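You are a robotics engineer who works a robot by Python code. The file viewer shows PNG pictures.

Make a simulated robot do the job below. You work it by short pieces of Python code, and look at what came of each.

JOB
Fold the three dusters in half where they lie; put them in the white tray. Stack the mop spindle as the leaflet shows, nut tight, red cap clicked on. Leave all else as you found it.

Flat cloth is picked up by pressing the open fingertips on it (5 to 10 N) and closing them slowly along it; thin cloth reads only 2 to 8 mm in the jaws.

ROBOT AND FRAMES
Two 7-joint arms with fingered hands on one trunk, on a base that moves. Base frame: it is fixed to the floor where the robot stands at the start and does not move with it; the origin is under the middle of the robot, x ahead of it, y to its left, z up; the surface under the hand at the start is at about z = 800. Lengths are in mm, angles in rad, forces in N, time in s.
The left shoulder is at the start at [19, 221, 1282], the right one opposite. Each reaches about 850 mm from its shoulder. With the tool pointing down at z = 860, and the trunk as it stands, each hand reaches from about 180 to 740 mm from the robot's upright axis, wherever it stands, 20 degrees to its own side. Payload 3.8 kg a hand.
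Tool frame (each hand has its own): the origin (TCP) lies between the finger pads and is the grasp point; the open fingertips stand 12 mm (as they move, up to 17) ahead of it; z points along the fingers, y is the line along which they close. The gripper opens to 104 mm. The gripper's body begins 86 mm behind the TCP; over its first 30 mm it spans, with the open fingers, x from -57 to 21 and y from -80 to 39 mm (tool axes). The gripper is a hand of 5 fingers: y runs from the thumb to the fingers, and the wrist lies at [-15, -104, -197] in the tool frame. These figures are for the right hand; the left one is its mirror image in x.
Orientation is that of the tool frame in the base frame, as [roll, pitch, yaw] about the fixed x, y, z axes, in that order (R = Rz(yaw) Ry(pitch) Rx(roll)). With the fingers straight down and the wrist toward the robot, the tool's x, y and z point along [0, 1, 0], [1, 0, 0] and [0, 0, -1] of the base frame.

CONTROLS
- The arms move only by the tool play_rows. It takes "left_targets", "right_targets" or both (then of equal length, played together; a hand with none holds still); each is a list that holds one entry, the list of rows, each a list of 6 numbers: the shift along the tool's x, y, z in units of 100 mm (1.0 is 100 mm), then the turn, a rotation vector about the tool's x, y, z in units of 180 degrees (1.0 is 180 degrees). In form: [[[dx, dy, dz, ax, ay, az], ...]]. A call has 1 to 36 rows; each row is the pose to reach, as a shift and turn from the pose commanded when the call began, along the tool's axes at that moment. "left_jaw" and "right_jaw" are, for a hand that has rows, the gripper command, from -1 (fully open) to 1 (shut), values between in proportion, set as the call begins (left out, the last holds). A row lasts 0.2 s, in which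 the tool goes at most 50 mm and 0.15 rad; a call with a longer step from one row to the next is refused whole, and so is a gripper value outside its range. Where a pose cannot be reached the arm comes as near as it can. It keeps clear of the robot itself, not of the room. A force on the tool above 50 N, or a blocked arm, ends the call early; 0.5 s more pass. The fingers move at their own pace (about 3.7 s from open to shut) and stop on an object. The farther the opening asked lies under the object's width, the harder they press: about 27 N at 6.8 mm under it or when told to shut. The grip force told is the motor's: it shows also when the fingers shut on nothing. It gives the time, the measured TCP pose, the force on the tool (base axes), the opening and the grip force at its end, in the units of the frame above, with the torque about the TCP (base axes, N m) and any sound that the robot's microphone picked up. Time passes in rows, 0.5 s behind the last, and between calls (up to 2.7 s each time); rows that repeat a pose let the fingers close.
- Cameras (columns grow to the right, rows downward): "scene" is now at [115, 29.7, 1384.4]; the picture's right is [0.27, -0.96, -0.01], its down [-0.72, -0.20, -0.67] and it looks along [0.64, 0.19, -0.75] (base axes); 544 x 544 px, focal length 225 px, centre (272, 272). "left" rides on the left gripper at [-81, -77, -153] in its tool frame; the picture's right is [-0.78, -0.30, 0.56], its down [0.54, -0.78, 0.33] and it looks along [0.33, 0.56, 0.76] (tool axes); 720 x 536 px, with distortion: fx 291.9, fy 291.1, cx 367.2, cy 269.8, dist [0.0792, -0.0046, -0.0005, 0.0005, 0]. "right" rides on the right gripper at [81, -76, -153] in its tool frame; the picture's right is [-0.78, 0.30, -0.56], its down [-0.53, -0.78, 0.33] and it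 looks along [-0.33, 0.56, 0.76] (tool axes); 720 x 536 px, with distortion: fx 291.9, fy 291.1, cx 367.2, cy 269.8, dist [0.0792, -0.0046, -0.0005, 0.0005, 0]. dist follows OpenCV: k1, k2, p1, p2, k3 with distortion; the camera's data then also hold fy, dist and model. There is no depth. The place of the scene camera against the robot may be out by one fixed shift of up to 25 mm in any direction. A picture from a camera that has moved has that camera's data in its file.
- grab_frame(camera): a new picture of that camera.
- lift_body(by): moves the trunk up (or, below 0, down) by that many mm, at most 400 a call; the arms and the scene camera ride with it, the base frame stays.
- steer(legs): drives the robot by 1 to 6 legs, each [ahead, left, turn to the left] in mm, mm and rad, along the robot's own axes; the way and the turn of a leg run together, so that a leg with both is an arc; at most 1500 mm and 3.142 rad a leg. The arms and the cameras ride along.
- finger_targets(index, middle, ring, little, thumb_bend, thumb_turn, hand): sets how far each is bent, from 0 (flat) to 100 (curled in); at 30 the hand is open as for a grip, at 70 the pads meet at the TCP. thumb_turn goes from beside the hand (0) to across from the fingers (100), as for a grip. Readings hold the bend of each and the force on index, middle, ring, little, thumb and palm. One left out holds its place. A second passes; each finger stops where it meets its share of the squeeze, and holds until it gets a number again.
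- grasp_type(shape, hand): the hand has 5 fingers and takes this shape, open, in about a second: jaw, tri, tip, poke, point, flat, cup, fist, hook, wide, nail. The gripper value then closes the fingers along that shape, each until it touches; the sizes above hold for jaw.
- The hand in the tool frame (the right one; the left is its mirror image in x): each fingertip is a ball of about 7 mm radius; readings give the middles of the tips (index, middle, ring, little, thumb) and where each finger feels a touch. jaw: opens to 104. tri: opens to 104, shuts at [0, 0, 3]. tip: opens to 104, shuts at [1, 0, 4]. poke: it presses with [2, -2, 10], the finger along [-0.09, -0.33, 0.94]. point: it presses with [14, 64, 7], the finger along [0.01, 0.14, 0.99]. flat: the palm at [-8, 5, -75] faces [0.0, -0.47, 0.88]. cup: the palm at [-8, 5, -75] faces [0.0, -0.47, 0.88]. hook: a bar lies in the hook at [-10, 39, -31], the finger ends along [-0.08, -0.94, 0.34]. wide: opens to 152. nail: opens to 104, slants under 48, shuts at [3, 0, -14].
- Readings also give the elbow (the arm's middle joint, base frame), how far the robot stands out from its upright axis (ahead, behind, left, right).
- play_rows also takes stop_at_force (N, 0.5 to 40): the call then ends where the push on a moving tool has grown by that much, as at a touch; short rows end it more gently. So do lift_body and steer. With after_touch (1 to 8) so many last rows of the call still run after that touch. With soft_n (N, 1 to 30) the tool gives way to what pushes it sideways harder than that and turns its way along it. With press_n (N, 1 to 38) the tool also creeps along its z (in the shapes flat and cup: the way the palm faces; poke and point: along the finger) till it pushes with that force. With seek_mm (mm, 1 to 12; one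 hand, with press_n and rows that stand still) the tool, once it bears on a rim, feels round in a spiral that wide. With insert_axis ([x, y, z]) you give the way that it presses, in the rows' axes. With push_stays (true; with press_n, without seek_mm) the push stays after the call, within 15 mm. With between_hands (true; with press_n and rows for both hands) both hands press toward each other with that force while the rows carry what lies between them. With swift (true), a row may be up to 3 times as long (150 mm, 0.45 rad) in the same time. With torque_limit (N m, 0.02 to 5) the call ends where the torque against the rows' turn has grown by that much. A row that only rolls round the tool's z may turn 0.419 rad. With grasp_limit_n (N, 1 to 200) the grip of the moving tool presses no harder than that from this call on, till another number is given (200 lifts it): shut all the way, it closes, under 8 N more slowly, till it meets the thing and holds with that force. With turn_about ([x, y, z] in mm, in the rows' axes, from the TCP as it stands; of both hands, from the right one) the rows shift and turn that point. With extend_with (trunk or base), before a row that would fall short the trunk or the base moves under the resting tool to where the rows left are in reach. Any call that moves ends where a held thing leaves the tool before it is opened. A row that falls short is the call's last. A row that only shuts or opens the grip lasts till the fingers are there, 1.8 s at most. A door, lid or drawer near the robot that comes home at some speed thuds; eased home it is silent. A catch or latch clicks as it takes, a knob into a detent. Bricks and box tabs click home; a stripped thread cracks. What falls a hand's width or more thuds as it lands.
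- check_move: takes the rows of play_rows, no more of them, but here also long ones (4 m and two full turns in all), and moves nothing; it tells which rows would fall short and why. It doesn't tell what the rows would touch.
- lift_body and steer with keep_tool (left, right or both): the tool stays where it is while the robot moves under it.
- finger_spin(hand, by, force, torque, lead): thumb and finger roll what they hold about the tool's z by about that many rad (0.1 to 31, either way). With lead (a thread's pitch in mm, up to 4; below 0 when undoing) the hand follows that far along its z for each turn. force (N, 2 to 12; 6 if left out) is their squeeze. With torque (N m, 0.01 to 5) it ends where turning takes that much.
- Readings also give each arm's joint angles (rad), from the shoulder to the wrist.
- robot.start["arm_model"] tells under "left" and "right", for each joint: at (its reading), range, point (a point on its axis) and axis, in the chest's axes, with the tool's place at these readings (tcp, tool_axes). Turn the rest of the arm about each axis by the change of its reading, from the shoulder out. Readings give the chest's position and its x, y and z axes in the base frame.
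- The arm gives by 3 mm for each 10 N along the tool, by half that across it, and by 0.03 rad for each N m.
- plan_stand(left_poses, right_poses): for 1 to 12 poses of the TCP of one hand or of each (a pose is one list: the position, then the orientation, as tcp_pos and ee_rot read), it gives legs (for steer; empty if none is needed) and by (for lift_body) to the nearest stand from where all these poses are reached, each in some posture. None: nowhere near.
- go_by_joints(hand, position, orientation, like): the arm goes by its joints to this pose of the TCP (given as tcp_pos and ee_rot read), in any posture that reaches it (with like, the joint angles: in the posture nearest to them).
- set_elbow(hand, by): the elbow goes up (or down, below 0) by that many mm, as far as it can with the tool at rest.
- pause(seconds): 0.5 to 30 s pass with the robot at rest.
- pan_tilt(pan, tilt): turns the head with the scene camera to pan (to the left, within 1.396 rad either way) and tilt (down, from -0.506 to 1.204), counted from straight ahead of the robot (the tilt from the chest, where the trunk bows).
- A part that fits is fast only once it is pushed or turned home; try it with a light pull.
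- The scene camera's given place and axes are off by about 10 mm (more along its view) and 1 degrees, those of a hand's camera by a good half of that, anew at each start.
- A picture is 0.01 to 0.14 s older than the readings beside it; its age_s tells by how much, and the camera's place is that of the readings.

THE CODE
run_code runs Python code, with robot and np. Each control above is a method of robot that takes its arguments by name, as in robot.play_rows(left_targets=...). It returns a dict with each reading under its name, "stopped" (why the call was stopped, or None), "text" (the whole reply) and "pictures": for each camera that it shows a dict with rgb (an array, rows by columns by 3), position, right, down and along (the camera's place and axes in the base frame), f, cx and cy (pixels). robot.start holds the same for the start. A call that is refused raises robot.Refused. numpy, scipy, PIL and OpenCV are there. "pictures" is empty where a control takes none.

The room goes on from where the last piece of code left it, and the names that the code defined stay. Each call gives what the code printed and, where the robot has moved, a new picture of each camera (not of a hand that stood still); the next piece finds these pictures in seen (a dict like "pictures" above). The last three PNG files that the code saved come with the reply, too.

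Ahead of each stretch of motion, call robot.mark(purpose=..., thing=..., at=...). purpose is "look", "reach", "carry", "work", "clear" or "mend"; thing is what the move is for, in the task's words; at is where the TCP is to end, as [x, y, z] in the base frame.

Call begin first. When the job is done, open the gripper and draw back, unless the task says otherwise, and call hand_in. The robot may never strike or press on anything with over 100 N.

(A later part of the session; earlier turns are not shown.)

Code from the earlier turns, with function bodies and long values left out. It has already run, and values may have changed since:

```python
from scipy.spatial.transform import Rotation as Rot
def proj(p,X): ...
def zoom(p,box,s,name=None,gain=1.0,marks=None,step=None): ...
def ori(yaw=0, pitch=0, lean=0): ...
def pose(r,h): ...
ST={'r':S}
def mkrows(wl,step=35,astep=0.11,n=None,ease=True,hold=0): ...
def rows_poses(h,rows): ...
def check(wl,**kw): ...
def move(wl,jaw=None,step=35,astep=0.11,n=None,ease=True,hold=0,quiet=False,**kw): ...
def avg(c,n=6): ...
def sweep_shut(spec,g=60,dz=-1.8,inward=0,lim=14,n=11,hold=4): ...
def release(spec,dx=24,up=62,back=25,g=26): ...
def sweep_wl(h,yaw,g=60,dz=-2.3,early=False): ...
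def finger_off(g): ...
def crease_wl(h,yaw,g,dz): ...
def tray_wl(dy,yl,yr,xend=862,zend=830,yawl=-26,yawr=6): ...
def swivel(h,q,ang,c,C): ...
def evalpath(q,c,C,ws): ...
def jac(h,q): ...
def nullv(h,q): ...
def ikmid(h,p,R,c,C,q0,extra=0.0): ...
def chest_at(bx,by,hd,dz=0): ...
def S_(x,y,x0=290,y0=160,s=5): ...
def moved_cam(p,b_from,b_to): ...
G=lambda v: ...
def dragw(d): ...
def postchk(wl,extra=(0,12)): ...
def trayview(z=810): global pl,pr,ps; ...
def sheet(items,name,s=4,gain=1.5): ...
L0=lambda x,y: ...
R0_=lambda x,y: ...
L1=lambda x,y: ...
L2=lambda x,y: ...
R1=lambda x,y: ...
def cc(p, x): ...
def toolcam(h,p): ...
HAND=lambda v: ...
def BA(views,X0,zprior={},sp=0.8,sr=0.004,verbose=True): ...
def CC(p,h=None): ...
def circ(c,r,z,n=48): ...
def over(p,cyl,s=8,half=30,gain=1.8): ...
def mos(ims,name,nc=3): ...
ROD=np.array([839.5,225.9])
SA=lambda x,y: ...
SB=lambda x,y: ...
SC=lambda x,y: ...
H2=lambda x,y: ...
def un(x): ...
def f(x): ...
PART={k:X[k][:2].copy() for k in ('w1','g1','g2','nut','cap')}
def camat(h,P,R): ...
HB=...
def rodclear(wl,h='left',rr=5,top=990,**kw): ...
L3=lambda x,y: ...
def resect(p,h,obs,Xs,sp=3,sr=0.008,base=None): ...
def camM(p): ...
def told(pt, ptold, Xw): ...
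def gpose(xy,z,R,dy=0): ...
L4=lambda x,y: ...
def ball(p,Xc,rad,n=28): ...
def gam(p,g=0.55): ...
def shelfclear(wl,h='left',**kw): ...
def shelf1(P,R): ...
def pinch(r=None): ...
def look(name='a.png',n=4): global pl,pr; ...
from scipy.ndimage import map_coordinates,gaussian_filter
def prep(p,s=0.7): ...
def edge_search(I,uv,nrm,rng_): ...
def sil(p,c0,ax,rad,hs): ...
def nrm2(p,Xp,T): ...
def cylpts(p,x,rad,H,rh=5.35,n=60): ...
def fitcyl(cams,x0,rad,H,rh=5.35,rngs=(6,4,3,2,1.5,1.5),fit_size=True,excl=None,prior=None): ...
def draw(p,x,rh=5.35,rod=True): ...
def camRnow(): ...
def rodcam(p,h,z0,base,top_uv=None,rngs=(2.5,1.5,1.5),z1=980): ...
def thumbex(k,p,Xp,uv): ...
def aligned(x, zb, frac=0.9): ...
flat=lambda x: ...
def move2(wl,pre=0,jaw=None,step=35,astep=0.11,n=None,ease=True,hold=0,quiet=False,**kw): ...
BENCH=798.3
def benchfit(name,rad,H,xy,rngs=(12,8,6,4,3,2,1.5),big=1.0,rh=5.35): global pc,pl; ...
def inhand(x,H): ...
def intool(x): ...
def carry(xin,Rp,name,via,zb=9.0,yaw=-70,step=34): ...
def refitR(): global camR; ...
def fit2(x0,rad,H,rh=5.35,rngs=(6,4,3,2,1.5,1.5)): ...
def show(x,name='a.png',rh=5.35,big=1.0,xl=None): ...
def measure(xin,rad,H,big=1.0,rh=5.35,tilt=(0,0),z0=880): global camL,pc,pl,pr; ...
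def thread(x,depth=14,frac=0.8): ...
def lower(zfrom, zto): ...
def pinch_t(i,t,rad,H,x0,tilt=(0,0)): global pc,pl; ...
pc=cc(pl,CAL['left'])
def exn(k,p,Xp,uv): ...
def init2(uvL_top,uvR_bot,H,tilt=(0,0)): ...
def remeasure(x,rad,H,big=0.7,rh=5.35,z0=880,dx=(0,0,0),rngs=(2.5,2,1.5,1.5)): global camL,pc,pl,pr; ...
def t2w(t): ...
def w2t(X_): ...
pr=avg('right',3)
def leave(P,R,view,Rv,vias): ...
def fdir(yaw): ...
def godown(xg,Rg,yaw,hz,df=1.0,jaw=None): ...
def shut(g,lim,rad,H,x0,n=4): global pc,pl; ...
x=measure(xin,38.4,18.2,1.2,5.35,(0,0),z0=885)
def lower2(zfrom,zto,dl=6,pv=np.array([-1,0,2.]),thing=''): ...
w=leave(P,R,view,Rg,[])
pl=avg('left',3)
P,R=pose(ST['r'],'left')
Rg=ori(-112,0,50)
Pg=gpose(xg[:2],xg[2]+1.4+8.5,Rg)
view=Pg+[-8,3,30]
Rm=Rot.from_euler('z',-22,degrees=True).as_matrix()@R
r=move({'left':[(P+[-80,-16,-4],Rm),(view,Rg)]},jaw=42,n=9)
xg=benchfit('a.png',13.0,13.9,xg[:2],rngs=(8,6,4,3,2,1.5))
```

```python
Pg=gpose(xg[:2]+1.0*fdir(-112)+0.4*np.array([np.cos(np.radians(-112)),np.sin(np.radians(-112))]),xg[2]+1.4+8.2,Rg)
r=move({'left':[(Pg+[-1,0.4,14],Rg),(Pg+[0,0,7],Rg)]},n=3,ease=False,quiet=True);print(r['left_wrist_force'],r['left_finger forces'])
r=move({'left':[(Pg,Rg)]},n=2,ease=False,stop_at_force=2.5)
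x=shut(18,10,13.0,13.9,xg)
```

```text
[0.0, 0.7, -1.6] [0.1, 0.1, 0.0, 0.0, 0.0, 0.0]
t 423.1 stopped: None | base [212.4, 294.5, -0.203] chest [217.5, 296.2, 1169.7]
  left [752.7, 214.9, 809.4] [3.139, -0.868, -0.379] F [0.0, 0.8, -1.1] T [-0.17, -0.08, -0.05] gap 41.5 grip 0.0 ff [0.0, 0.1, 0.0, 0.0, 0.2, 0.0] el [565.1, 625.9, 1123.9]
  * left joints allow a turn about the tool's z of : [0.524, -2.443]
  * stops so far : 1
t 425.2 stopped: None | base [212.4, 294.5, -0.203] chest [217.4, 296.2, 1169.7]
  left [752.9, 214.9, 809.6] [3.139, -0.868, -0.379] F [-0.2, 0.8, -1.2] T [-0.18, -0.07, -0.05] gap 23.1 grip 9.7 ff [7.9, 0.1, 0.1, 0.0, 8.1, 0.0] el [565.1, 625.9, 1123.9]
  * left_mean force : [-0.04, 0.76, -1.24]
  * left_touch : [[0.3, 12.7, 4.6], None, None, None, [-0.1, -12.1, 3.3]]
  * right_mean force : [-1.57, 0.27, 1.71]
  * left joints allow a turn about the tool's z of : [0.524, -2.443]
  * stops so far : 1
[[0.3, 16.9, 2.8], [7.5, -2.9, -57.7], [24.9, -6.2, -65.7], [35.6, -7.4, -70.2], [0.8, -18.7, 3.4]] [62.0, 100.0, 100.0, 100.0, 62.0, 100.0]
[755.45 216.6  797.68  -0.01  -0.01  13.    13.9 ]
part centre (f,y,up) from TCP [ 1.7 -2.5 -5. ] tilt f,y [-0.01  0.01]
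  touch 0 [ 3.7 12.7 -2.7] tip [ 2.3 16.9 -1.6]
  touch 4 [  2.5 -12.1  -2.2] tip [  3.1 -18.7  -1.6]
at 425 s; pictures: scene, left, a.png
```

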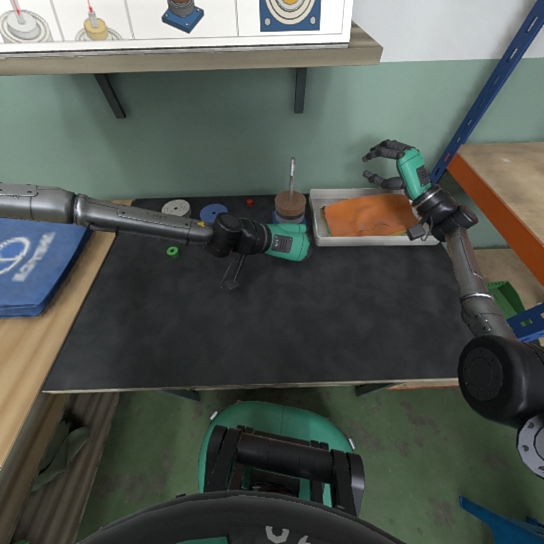

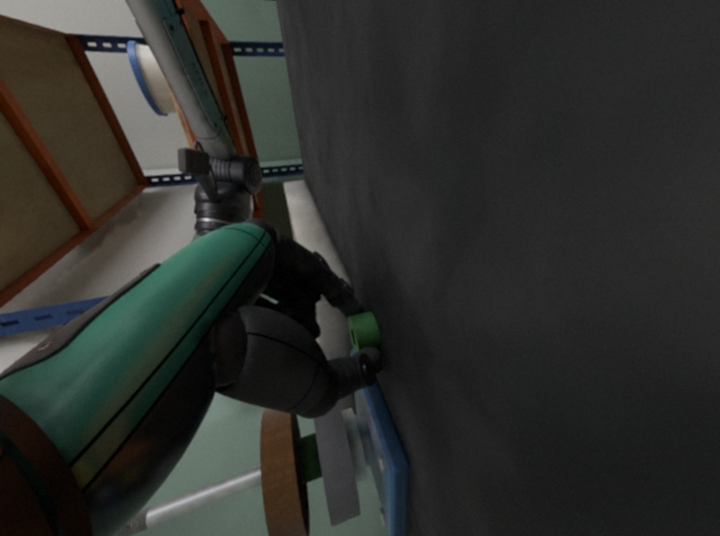

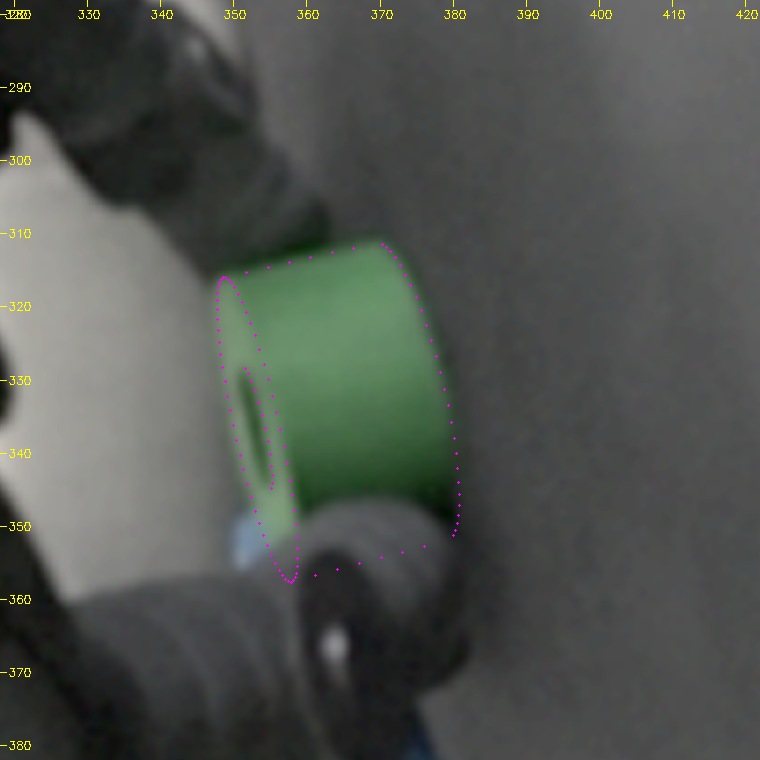

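```python
RODT=np.array([844.0,229.9,982.5]);xin=intool(x)
P,R=pose(ST['r'],'left');ro=lambda f: Rot.from_euler('z',42*f,degrees=True).as_matrix()@R;Rt=ro(1);Pt=RODT+[0,0,8]-Rt@xin
w={'left':[(P+[-2,1,34],ro(0.02)),([756,222,920],ro(0.4)),([790,228,995],ro(0.85)),(Pt+[-22,0,3],Rt),(Pt,Rt)]}
print(shelfclear(w,step=30));check(w,step=30)
robot.mark(purpose="carry",thing="green spacer",at=[float(v) for v in Pt])
r=move(w,step=30)
x=remeasure(np.r_[ROD,992.5,0,0],13.0,13.9,z0=900,rngs=(3,2.5,2,1.5,1.5))
```

```text
10.41402807512344
11 rows; every row is in reach
left fingertips at the last pose, as now bent (base frame): [[851.0, 212.0, 1000.0], [805.0, 216.0, 1046.0], [809.0, 221.0, 1063.0], [812.0, 223.0, 1075.0], [839.0, 244.0, 1000.0]]
  left maxerr 0.0 q [ 2.18  0.45 -2.21  1.77  0.71 -0.76  0.59] elbow [ 567.  557. 1277.] post 471
t 427.9 stopped: None | base [212.4, 294.5, -0.203] chest [217.5, 296.3, 1170.3]
  left [842.8, 227.1, 1002.1] [3.141, -0.871, 0.349] F [-1.0, 0.5, -0.7] T [-0.06, -0.17, -0.04] gap 23.1 grip 9.9 ff [8.0, 0.1, 0.1, 0.0, 7.9, 0.0] el [567.0, 558.0, 1276.0]
  * left_touch : [[0.4, 13.1, 4.5], None, None, None, [0.2, -11.7, 3.3]]
  * left joints allow a turn about the tool's z of : [0.349, -1.92]
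  * stops so far : 1
fit [839.73 225.03 992.24  -0.03   0.02  13.67  13.71] left [992.43   0.08   0.02] offset [ 0.23 -0.87]
at 428 s; pictures: scene, left, a.png
```

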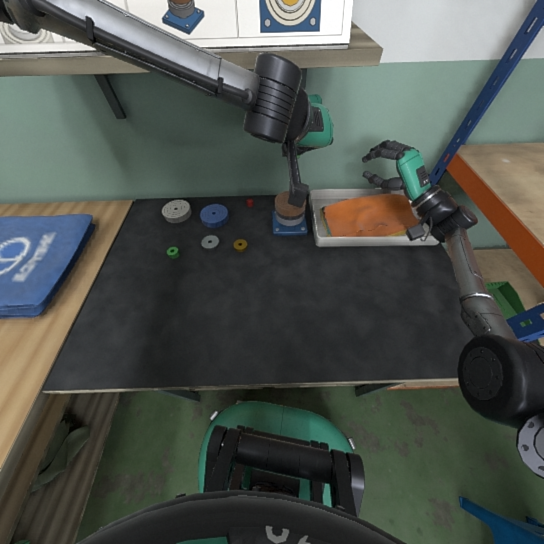

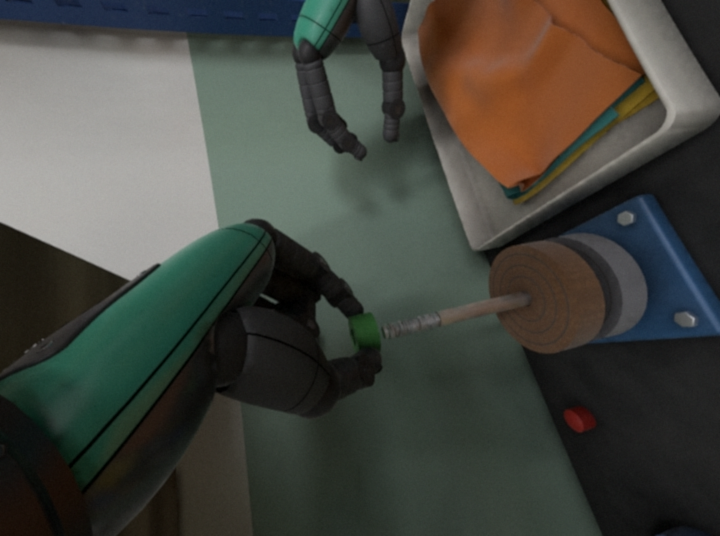

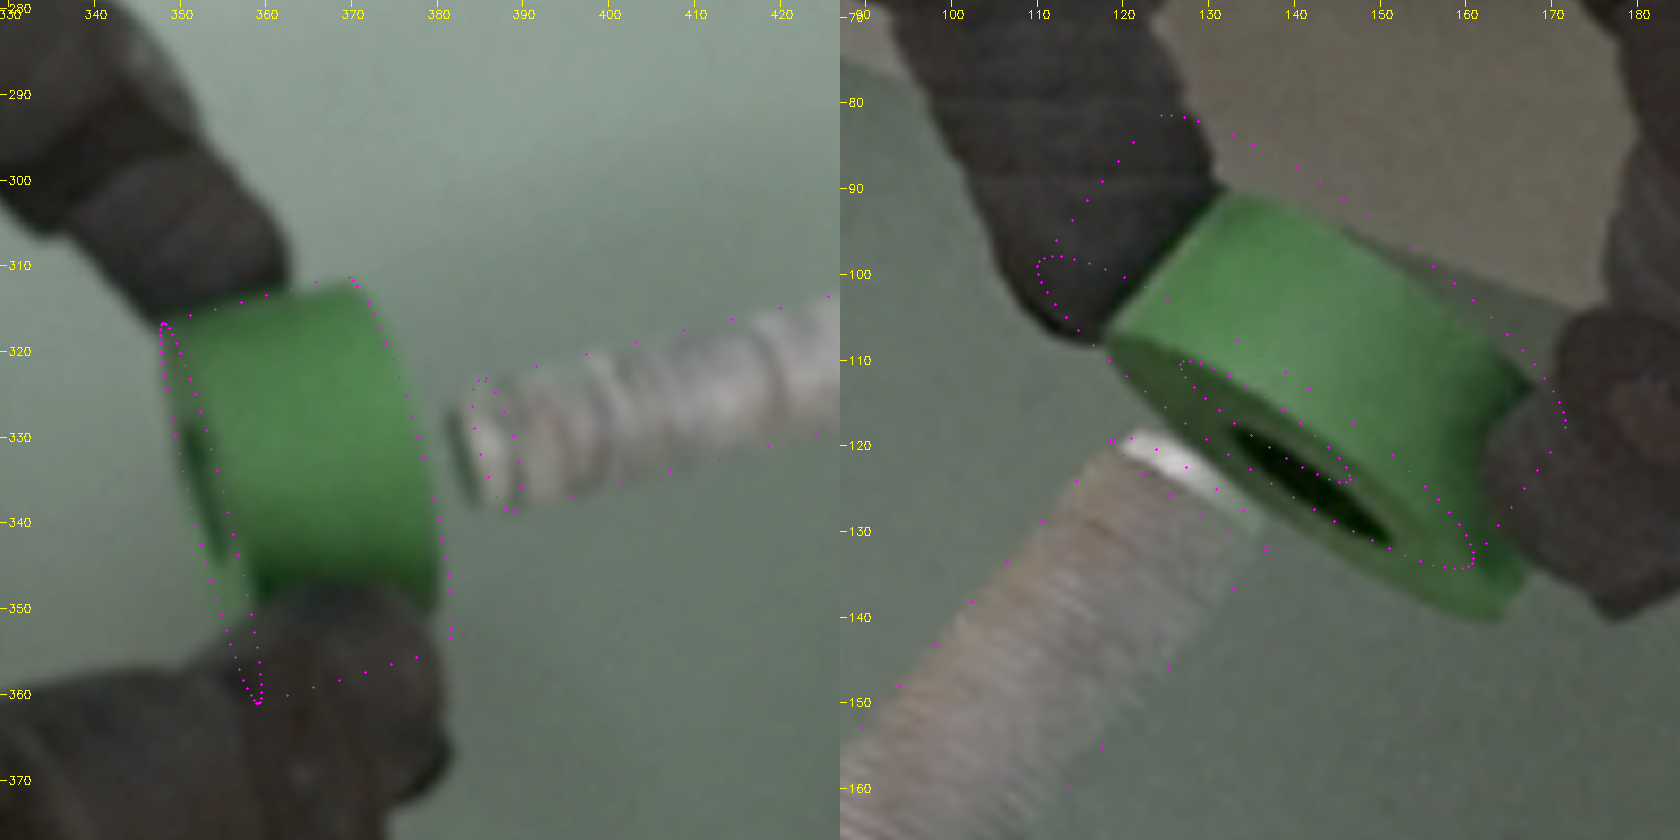

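```python
def holeR(box=(112,92,165,140),frac=0.45):
    g=gaussian_filter(pr['rgb'].astype(float).sum(2),0.8)[box[1]:box[3],box[0]:box[2]];j=np.unravel_index(g.argmin(),g.shape)
    from scipy.ndimage import label
    th=g.min()+frac*(np.median(g[max(0,j[0]-8):j[0]+8,max(0,j[1]-8):j[1]+8])-g.min());L,_=label(g<th);m=L==L[j];v,u=np.nonzero(m)
    return np.array([u.mean()+box[0],v.mean()+box[1]]),m.sum()
def refit(xin,rad,H,big=0.7,rh=5.35,uvR=None,tilt=(0,0)):
    P,R=pose(ST['r'],'left');uvL=proj(pc,P+R@xin+[0,0,H])[0]
    if uvR is None: uvR,a=holeR();print('hole',uvR.round(1),a)
    y=init2(uvL,uvR,H);x,xl=fit2(np.r_[y,tilt],rad,H,rh,rngs=(2,2,1.5,1.5));print('fit',x.round(3),'left',xl[2:5].round(3),'offset',(x[:2]-ROD).round(2));show(x,big=big,rh=rh,xl=xl);return x
x=refit(xin,13.0,13.9)
```

```text
hole [141.4 124.4] 63
res [ 0.6  0.1  0.5 -0.4]
fit [843.76 224.02 990.54  -0.01   0.    13.08  14.11] left [991.46   0.07   0.  ] offset [ 4.26 -1.88]
at 428 s; pictures: a.png
```

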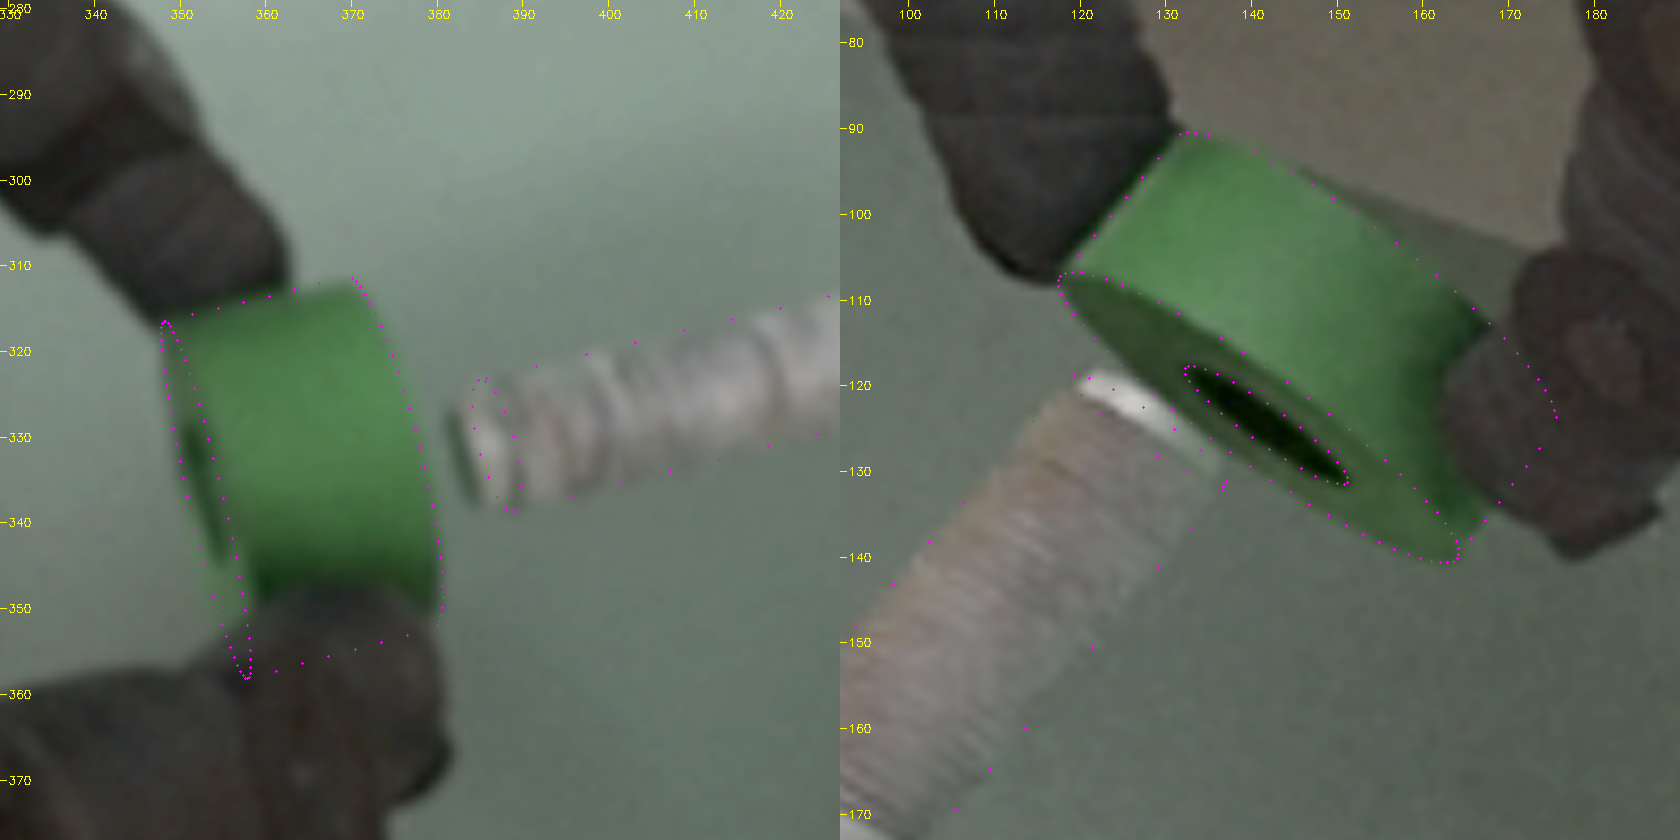

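```python
r=thread(x,15,0.5);look()
```

```text
aim [ 838.6  229.  1001.1] got [ 838.8  228.7 1001.7] F0 [-0.6, 0.2, -1.2]
t 430.0 stopped: None | base [212.4, 294.5, -0.203] chest [217.3, 296.2, 1170.4]
  left [838.9, 228.7, 981.3] [3.134, -0.861, 0.353] F [-0.7, 0.6, -1.1] T [-0.05, -0.16, -0.04] gap 23.1 grip 9.5 ff [7.8, 0.0, 0.1, 0.1, 7.9, 0.0] el [572.1, 560.0, 1261.9]
  * left_touch : [[-0.3, 12.3, 4.0], None, None, None, [-0.2, -11.8, 2.7]]
  * left joints allow a turn about the tool's z of : [0.349, -1.92]
  * stops so far : 1
at 430 s; pictures: scene, left, a.png
```

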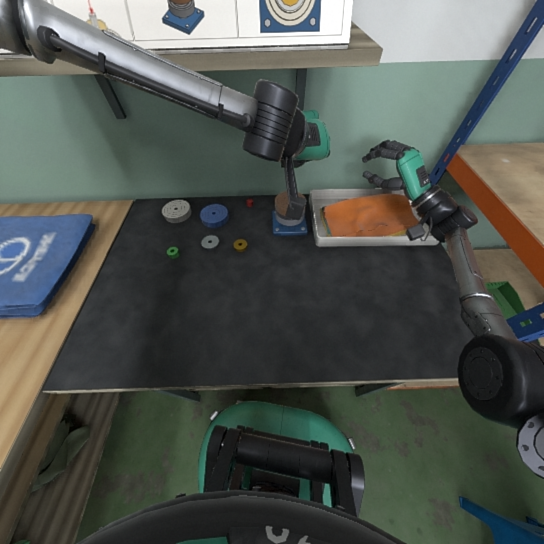

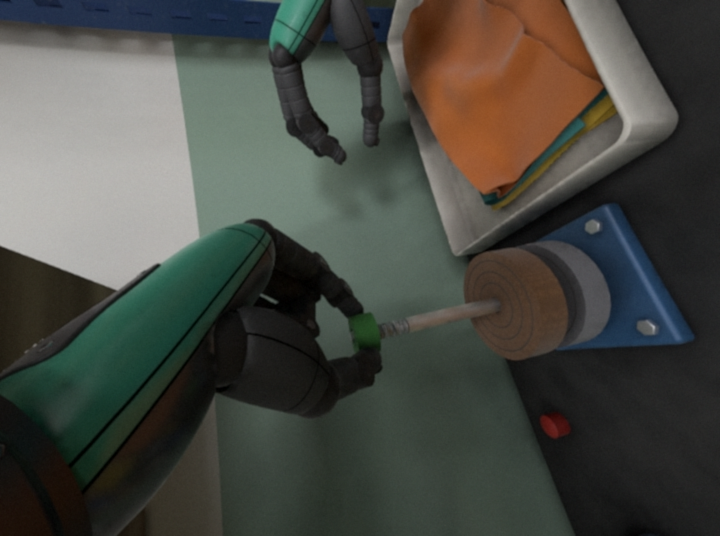

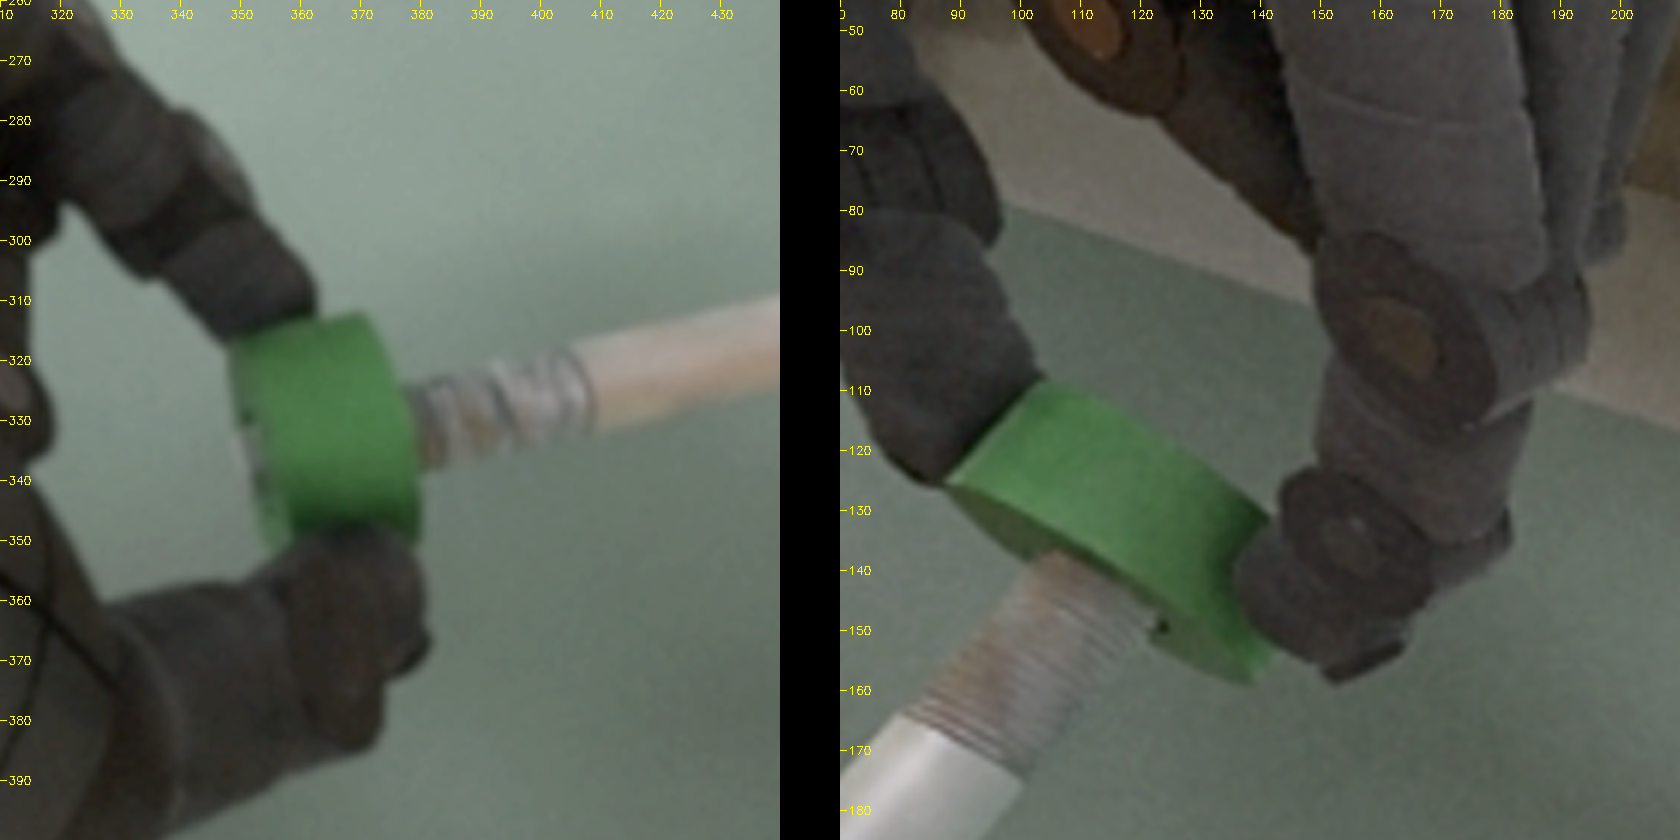

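```python
r=lower2(969.7,879,3,np.array([0,0,3.5]),'green spacer')
P,R=pose(r,'left')
assert P[2]<896
Rg=ori(-50,0,50);Pg=gpose(PART['blue']+[-1,3.5],BENCH+11,Rg);view=Pg+[-22,-15,47]
w=leave(P,R,view,Rg,[([776,300,905],0.4),([805,385,885],0.85)]);check(w,step=22)
rows=rows_poses('left',mkrows(w,step=22)['left'])
print([round(float(np.hypot(*((P_+HB@R_.T)[:,:2]-ROD).T).min())) for P_,R_ in rows])
pl=avg('left',3);zoom(gam(pl,0.6),(300,230,480,410),5,'a.png',1.3)
```

```text
F [-0.5, 0.2, -1.0] [8.2, 0.0, 0.0, 0.1, 7.8, 0.0] None
t 432.9 stopped: stopped in row 3 (left hand): the force on the tool changed by as much as was asked; the commanded pose now lies on the row's line, as far along as the tool got | base [212.4, 294.5, -0.203] chest [217.2, 296.2, 1170.2]
  left [839.1, 228.7, 891.0] [3.133, -0.914, 0.351] F [-0.5, 0.6, -0.8] T [-0.08, -0.17, -0.07] gap 23.0 grip 10.4 ff [8.0, 0.0, 0.1, 0.0, 8.0, 0.1] el [588.9, 550.0, 1192.2]
  * left_touch : [[0.1, 12.9, 3.6], None, None, None, [1.2, -12.1, 3.7]]
  * left joints allow a turn about the tool's z of : [0.698, -2.967]
  * stops so far : 1
  * stopped in row 3 (left hand) : the force on the tool changed by as much as was asked; the commanded pose now lies on the row's line, as far along as the tool got
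bottom 879.5420636679031
21 rows; every row is in reach
left fingertips at the last pose, as now bent (base frame): [[860.0, 410.0, 856.0], [816.0, 398.0, 901.0], [819.0, 402.0, 919.0], [822.0, 406.0, 931.0], [838.0, 437.0, 856.0]]
  left maxerr 0.0 q [ 1.87  0.8  -2.3   1.85  0.23 -0.94  0.87] elbow [ 554.  652. 1186.] post 449
[8, 5, 12, 16, 24, 25, 12, 15, 29, 42, 56, 67, 77, 84, 89, 94, 99, 104, 108, 113, 117]
at 433 s; pictures: scene, left, a.png
```

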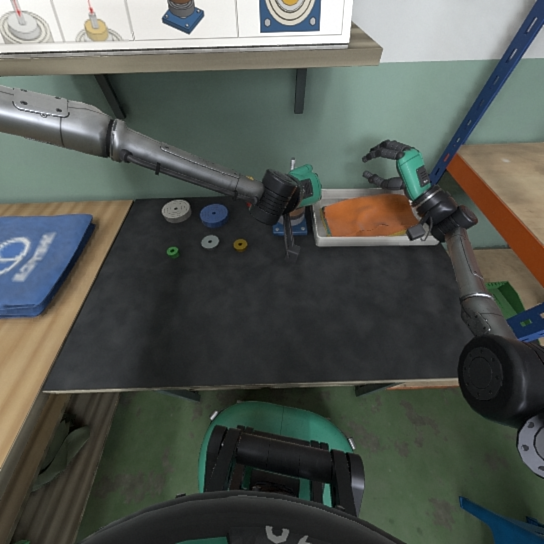

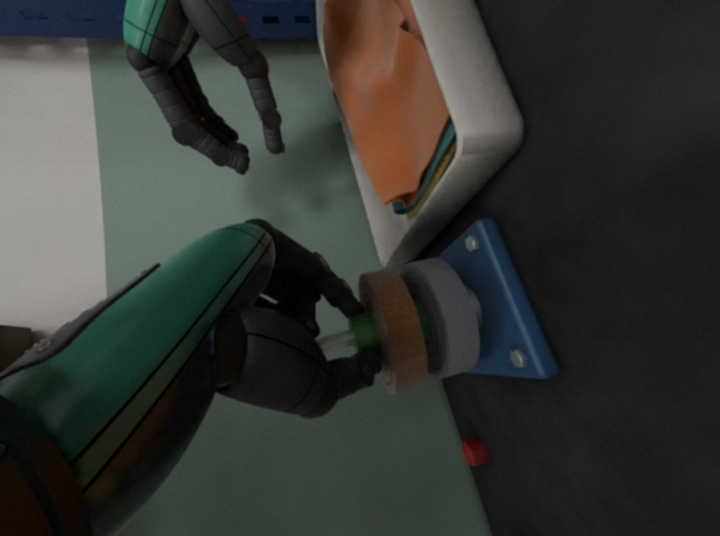

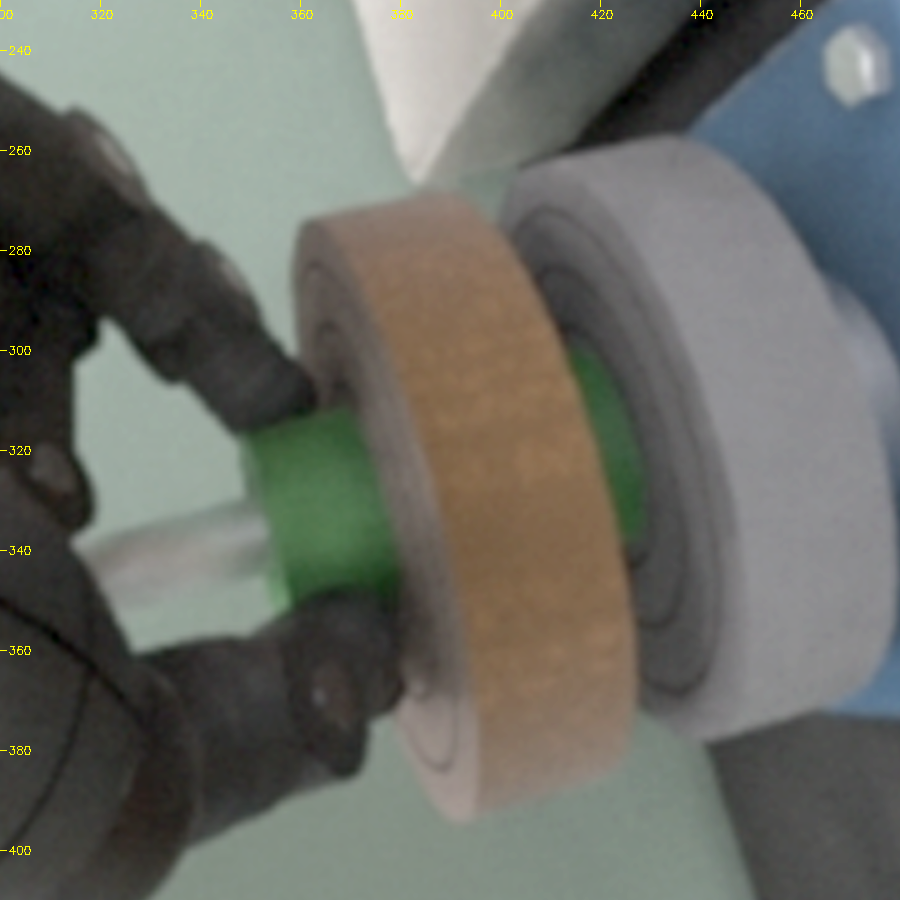

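```python
w=leave(P,R,view,Rg,[([768,300,912],0.4),([803,385,888],0.85)])
robot.mark(purpose="reach",thing="blue disc",at=[float(v) for v in Pg])
r=move2(w,pre=3,jaw=98,step=29);print(r['left_fingertips'],r['left_bend'])
xg=benchfit('a.png',38.4,18.2,PART['blue']+[-1,3.5])
```

```text
t 439.0 stopped: None | base [212.4, 294.5, -0.203] chest [217.4, 296.3, 1170.2]
  left [847.5, 422.1, 858.1] [3.141, -0.878, 0.7] F [-0.6, 0.3, -1.0] T [-0.01, -0.17, -0.06] gap 94.2 grip 0.0 ff [0.1, 0.1, 0.1, 0.1, 0.0, 0.1] el [546.1, 665.0, 1163.9]
  * left joints allow a turn about the tool's z of : [3.491, -3.316]
  * stops so far : 1
[[0.1, 56.1, 2.4], [9.3, -4.7, -47.5], [25.6, -7.3, -54.9], [36.8, -8.7, -62.0], [-0.1, -56.8, 2.7]] [32.0, 93.0, 95.0, 96.0, 33.0, 98.0]
fit [874.46 438.28 799.03   0.    -0.01  38.4   18.2 ]
at 439 s; pictures: scene, left, a.png
```

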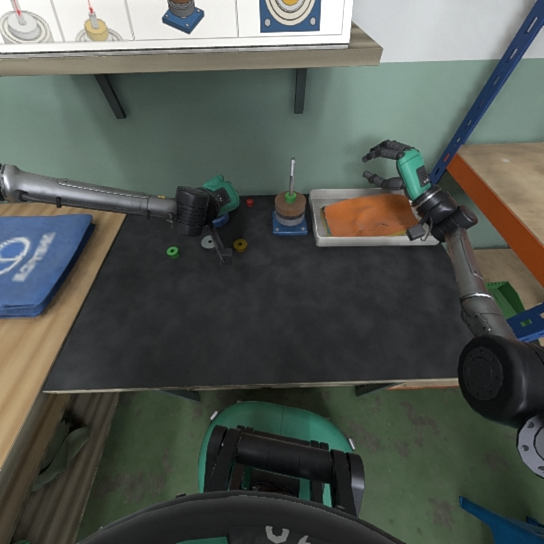

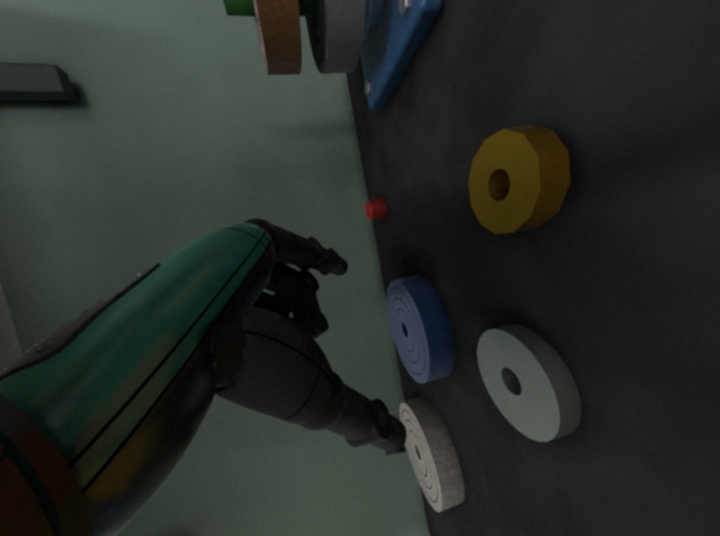

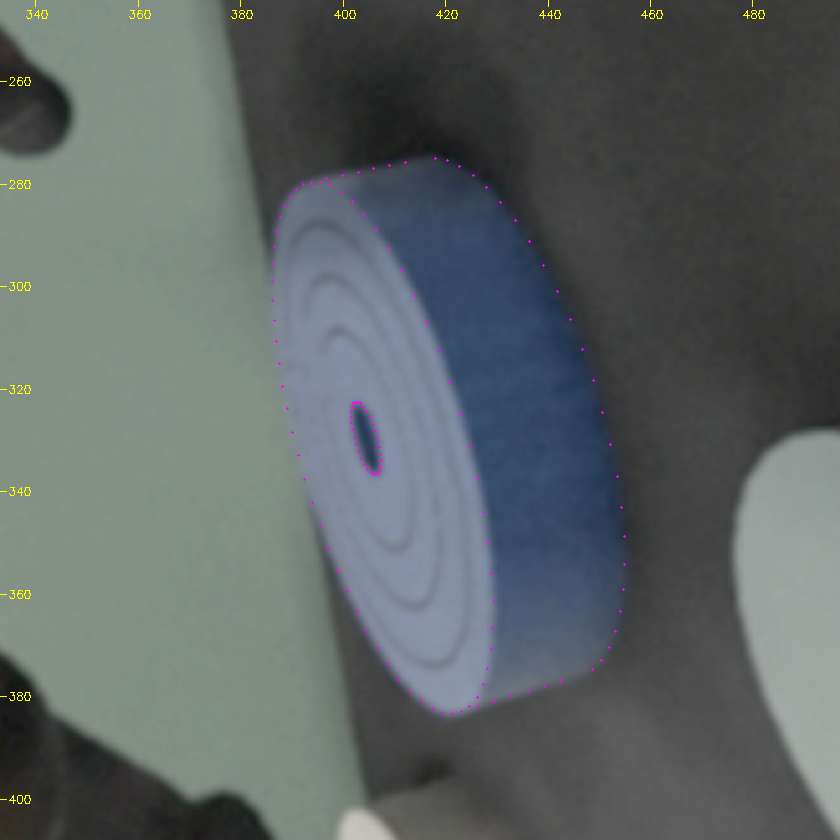

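```python
pnut=pl;r=godown(xg,Rg,-50,10.0)
x=shut(66,12,38.4,18.2,xg)
zoom(gam(pnut,0.6),(450,110,590,250),6,'b.png',1.3)
```

```text
t 441.1 stopped: None | base [212.4, 294.5, -0.203] chest [217.2, 296.2, 1170.8]
  left [873.9, 437.2, 812.2] [3.136, -0.874, 0.702] F [-0.6, 0.5, -0.6] T [-0.02, -0.12, -0.07] gap 94.2 grip 0.0 ff [0.0, 0.0, 0.0, 0.0, 0.1, 0.0] el [553.0, 652.1, 1141.8]
  * left joints allow a turn about the tool's z of : [0.698, -2.793]
  * stops so far : 1
Pg [873.5 437.4 812.4]
t 443.0 stopped: None | base [212.4, 294.5, -0.203] chest [217.2, 296.2, 1170.8]
  left [873.9, 437.4, 812.2] [3.134, -0.874, 0.704] F [-0.7, 0.3, -0.6] T [0.0, -0.13, -0.05] gap 70.1 grip 11.9 ff [11.6, 0.0, 0.0, 0.0, 11.6, 0.0] el [553.0, 652.1, 1141.8]
  * left_mean force : [-0.68, 0.29, -0.59]
  * left_touch : [[-1.0, 35.1, 0.9], None, None, None, [-1.8, -38.5, -1.9]]
  * right_mean force : [-1.54, 0.69, 1.75]
  * left joints allow a turn about the tool's z of : [0.698, -2.793]
  * stops so far : 1
[[0.6, 38.6, 3.9], [9.9, -4.6, -57.0], [24.6, -5.6, -64.3], [37.4, -5.0, -69.3], [0.4, -44.0, 2.7]] [45.0, 100.0, 100.0, 100.0, 42.0, 100.0]
[872.56 438.18 799.63   0.    -0.01  38.4   18.2 ]
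part centre (f,y,up) from TCP [-0.5 -1.5 -3.5] tilt f,y [-0.01  0.01]
  touch 0 [ 0.  35.1 -1.2] tip [ 3.4 38.6 -1.9]
  touch 4 [ -2.6 -38.5  -0.3] tip [  2.3 -44.   -1.6]
at 443 s; pictures: scene, left, a.png, b.png
```

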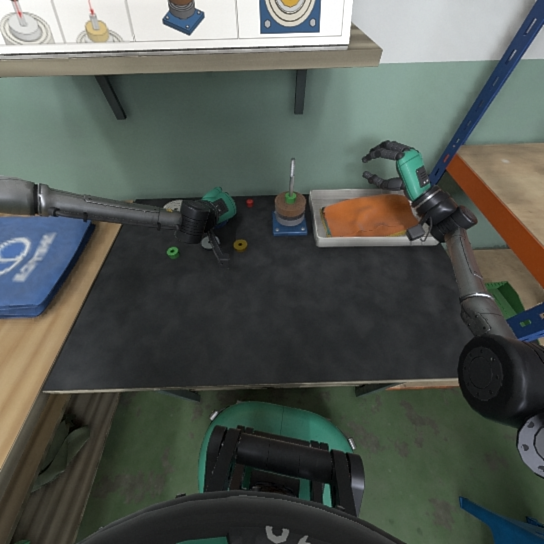

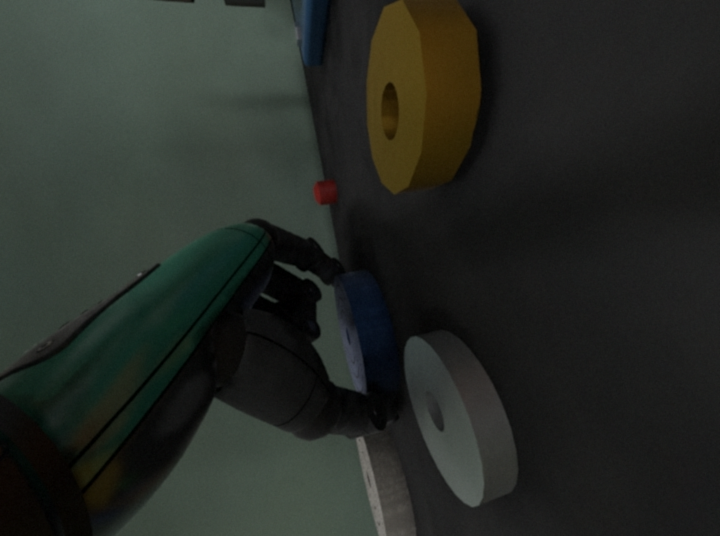

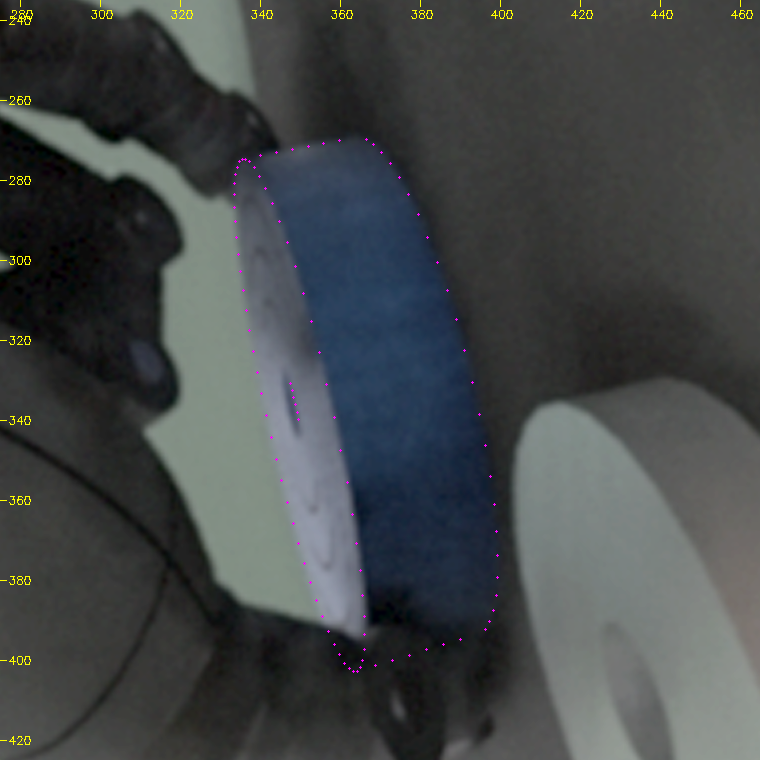

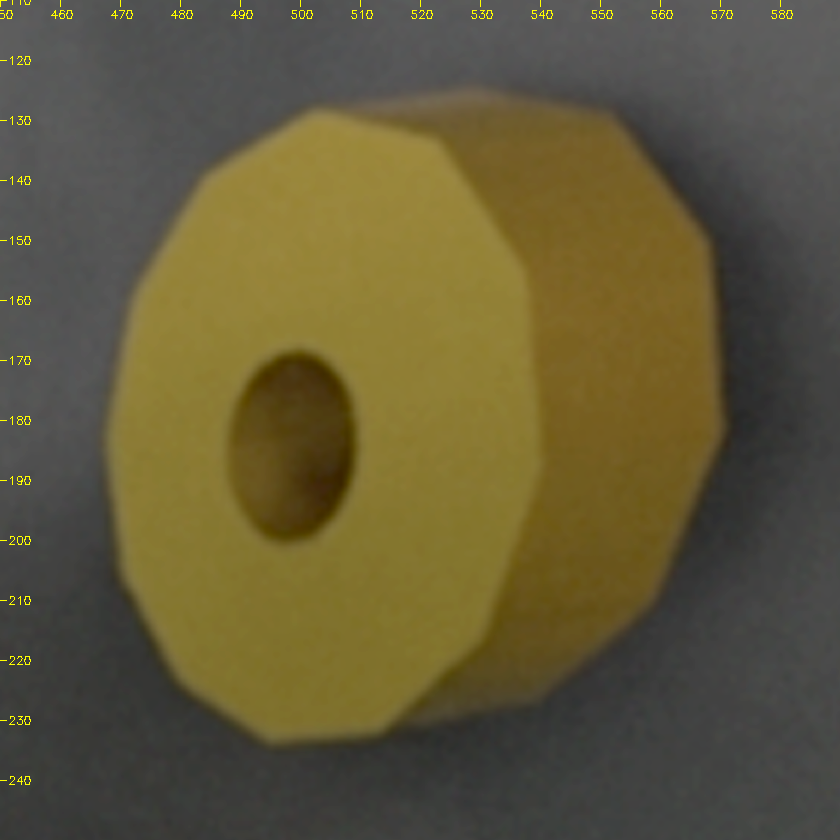

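```python
pnut2=pl;RODT=np.array([843.,230.5,983]);xin=intool(x);w=carry(xin,-50,'blue disc',[([815,375,925],0.5)],zb=8.5);check(w,step=30)
r=move(w,step=30)
x=remeasure(np.r_[ROD,993,0,0],38.4,18.2,1.2,z0=915,rngs=(3,));x=refit(xin,38.4,18.2,1.2)
```

```text
shelf 10
15 rows; every row is in reach
left fingertips at the last pose, as now bent (base frame): [[861.0, 193.0, 1001.0], [808.0, 219.0, 1047.0], [811.0, 223.0, 1063.0], [815.0, 224.0, 1076.0], [832.0, 271.0, 1001.0]]
  left maxerr 0.0 q [ 2.01  0.54 -2.01  1.78  0.66 -0.85  0.43] elbow [ 576.  579. 1237.] post 482
t 446.5 stopped: None | base [212.4, 294.5, -0.203] chest [217.7, 295.8, 1170.2]
  left [845.1, 228.0, 1003.3] [-3.139, -0.872, 0.351] F [-0.2, 0.6, -1.4] T [-0.07, -0.12, -0.07] gap 70.5 grip 12.1 ff [11.8, 0.1, 0.1, 0.0, 11.9, 0.0] el [576.1, 575.9, 1238.1]
  * left_touch : [[-0.2, 36.2, 1.0], None, None, None, [-0.7, -39.1, -2.0]]
  * left joints allow a turn about the tool's z of : [2.967, -1.92]
  * stops so far : 1
fit [839.39 225.7  992.09   0.01  -0.02  38.3   18.34] left [993.27   0.04  -0.03] offset [-0.11 -0.2 ]
hole [135.9 116. ] 68
res [ 0.9  0.1  0.7 -0.6]
fit [839.4  225.62 992.06   0.01  -0.02  38.35  18.35] left [991.95   0.01  -0.01] offset [-0.1  -0.28]
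at 446 s; pictures: scene, left, a.png
```

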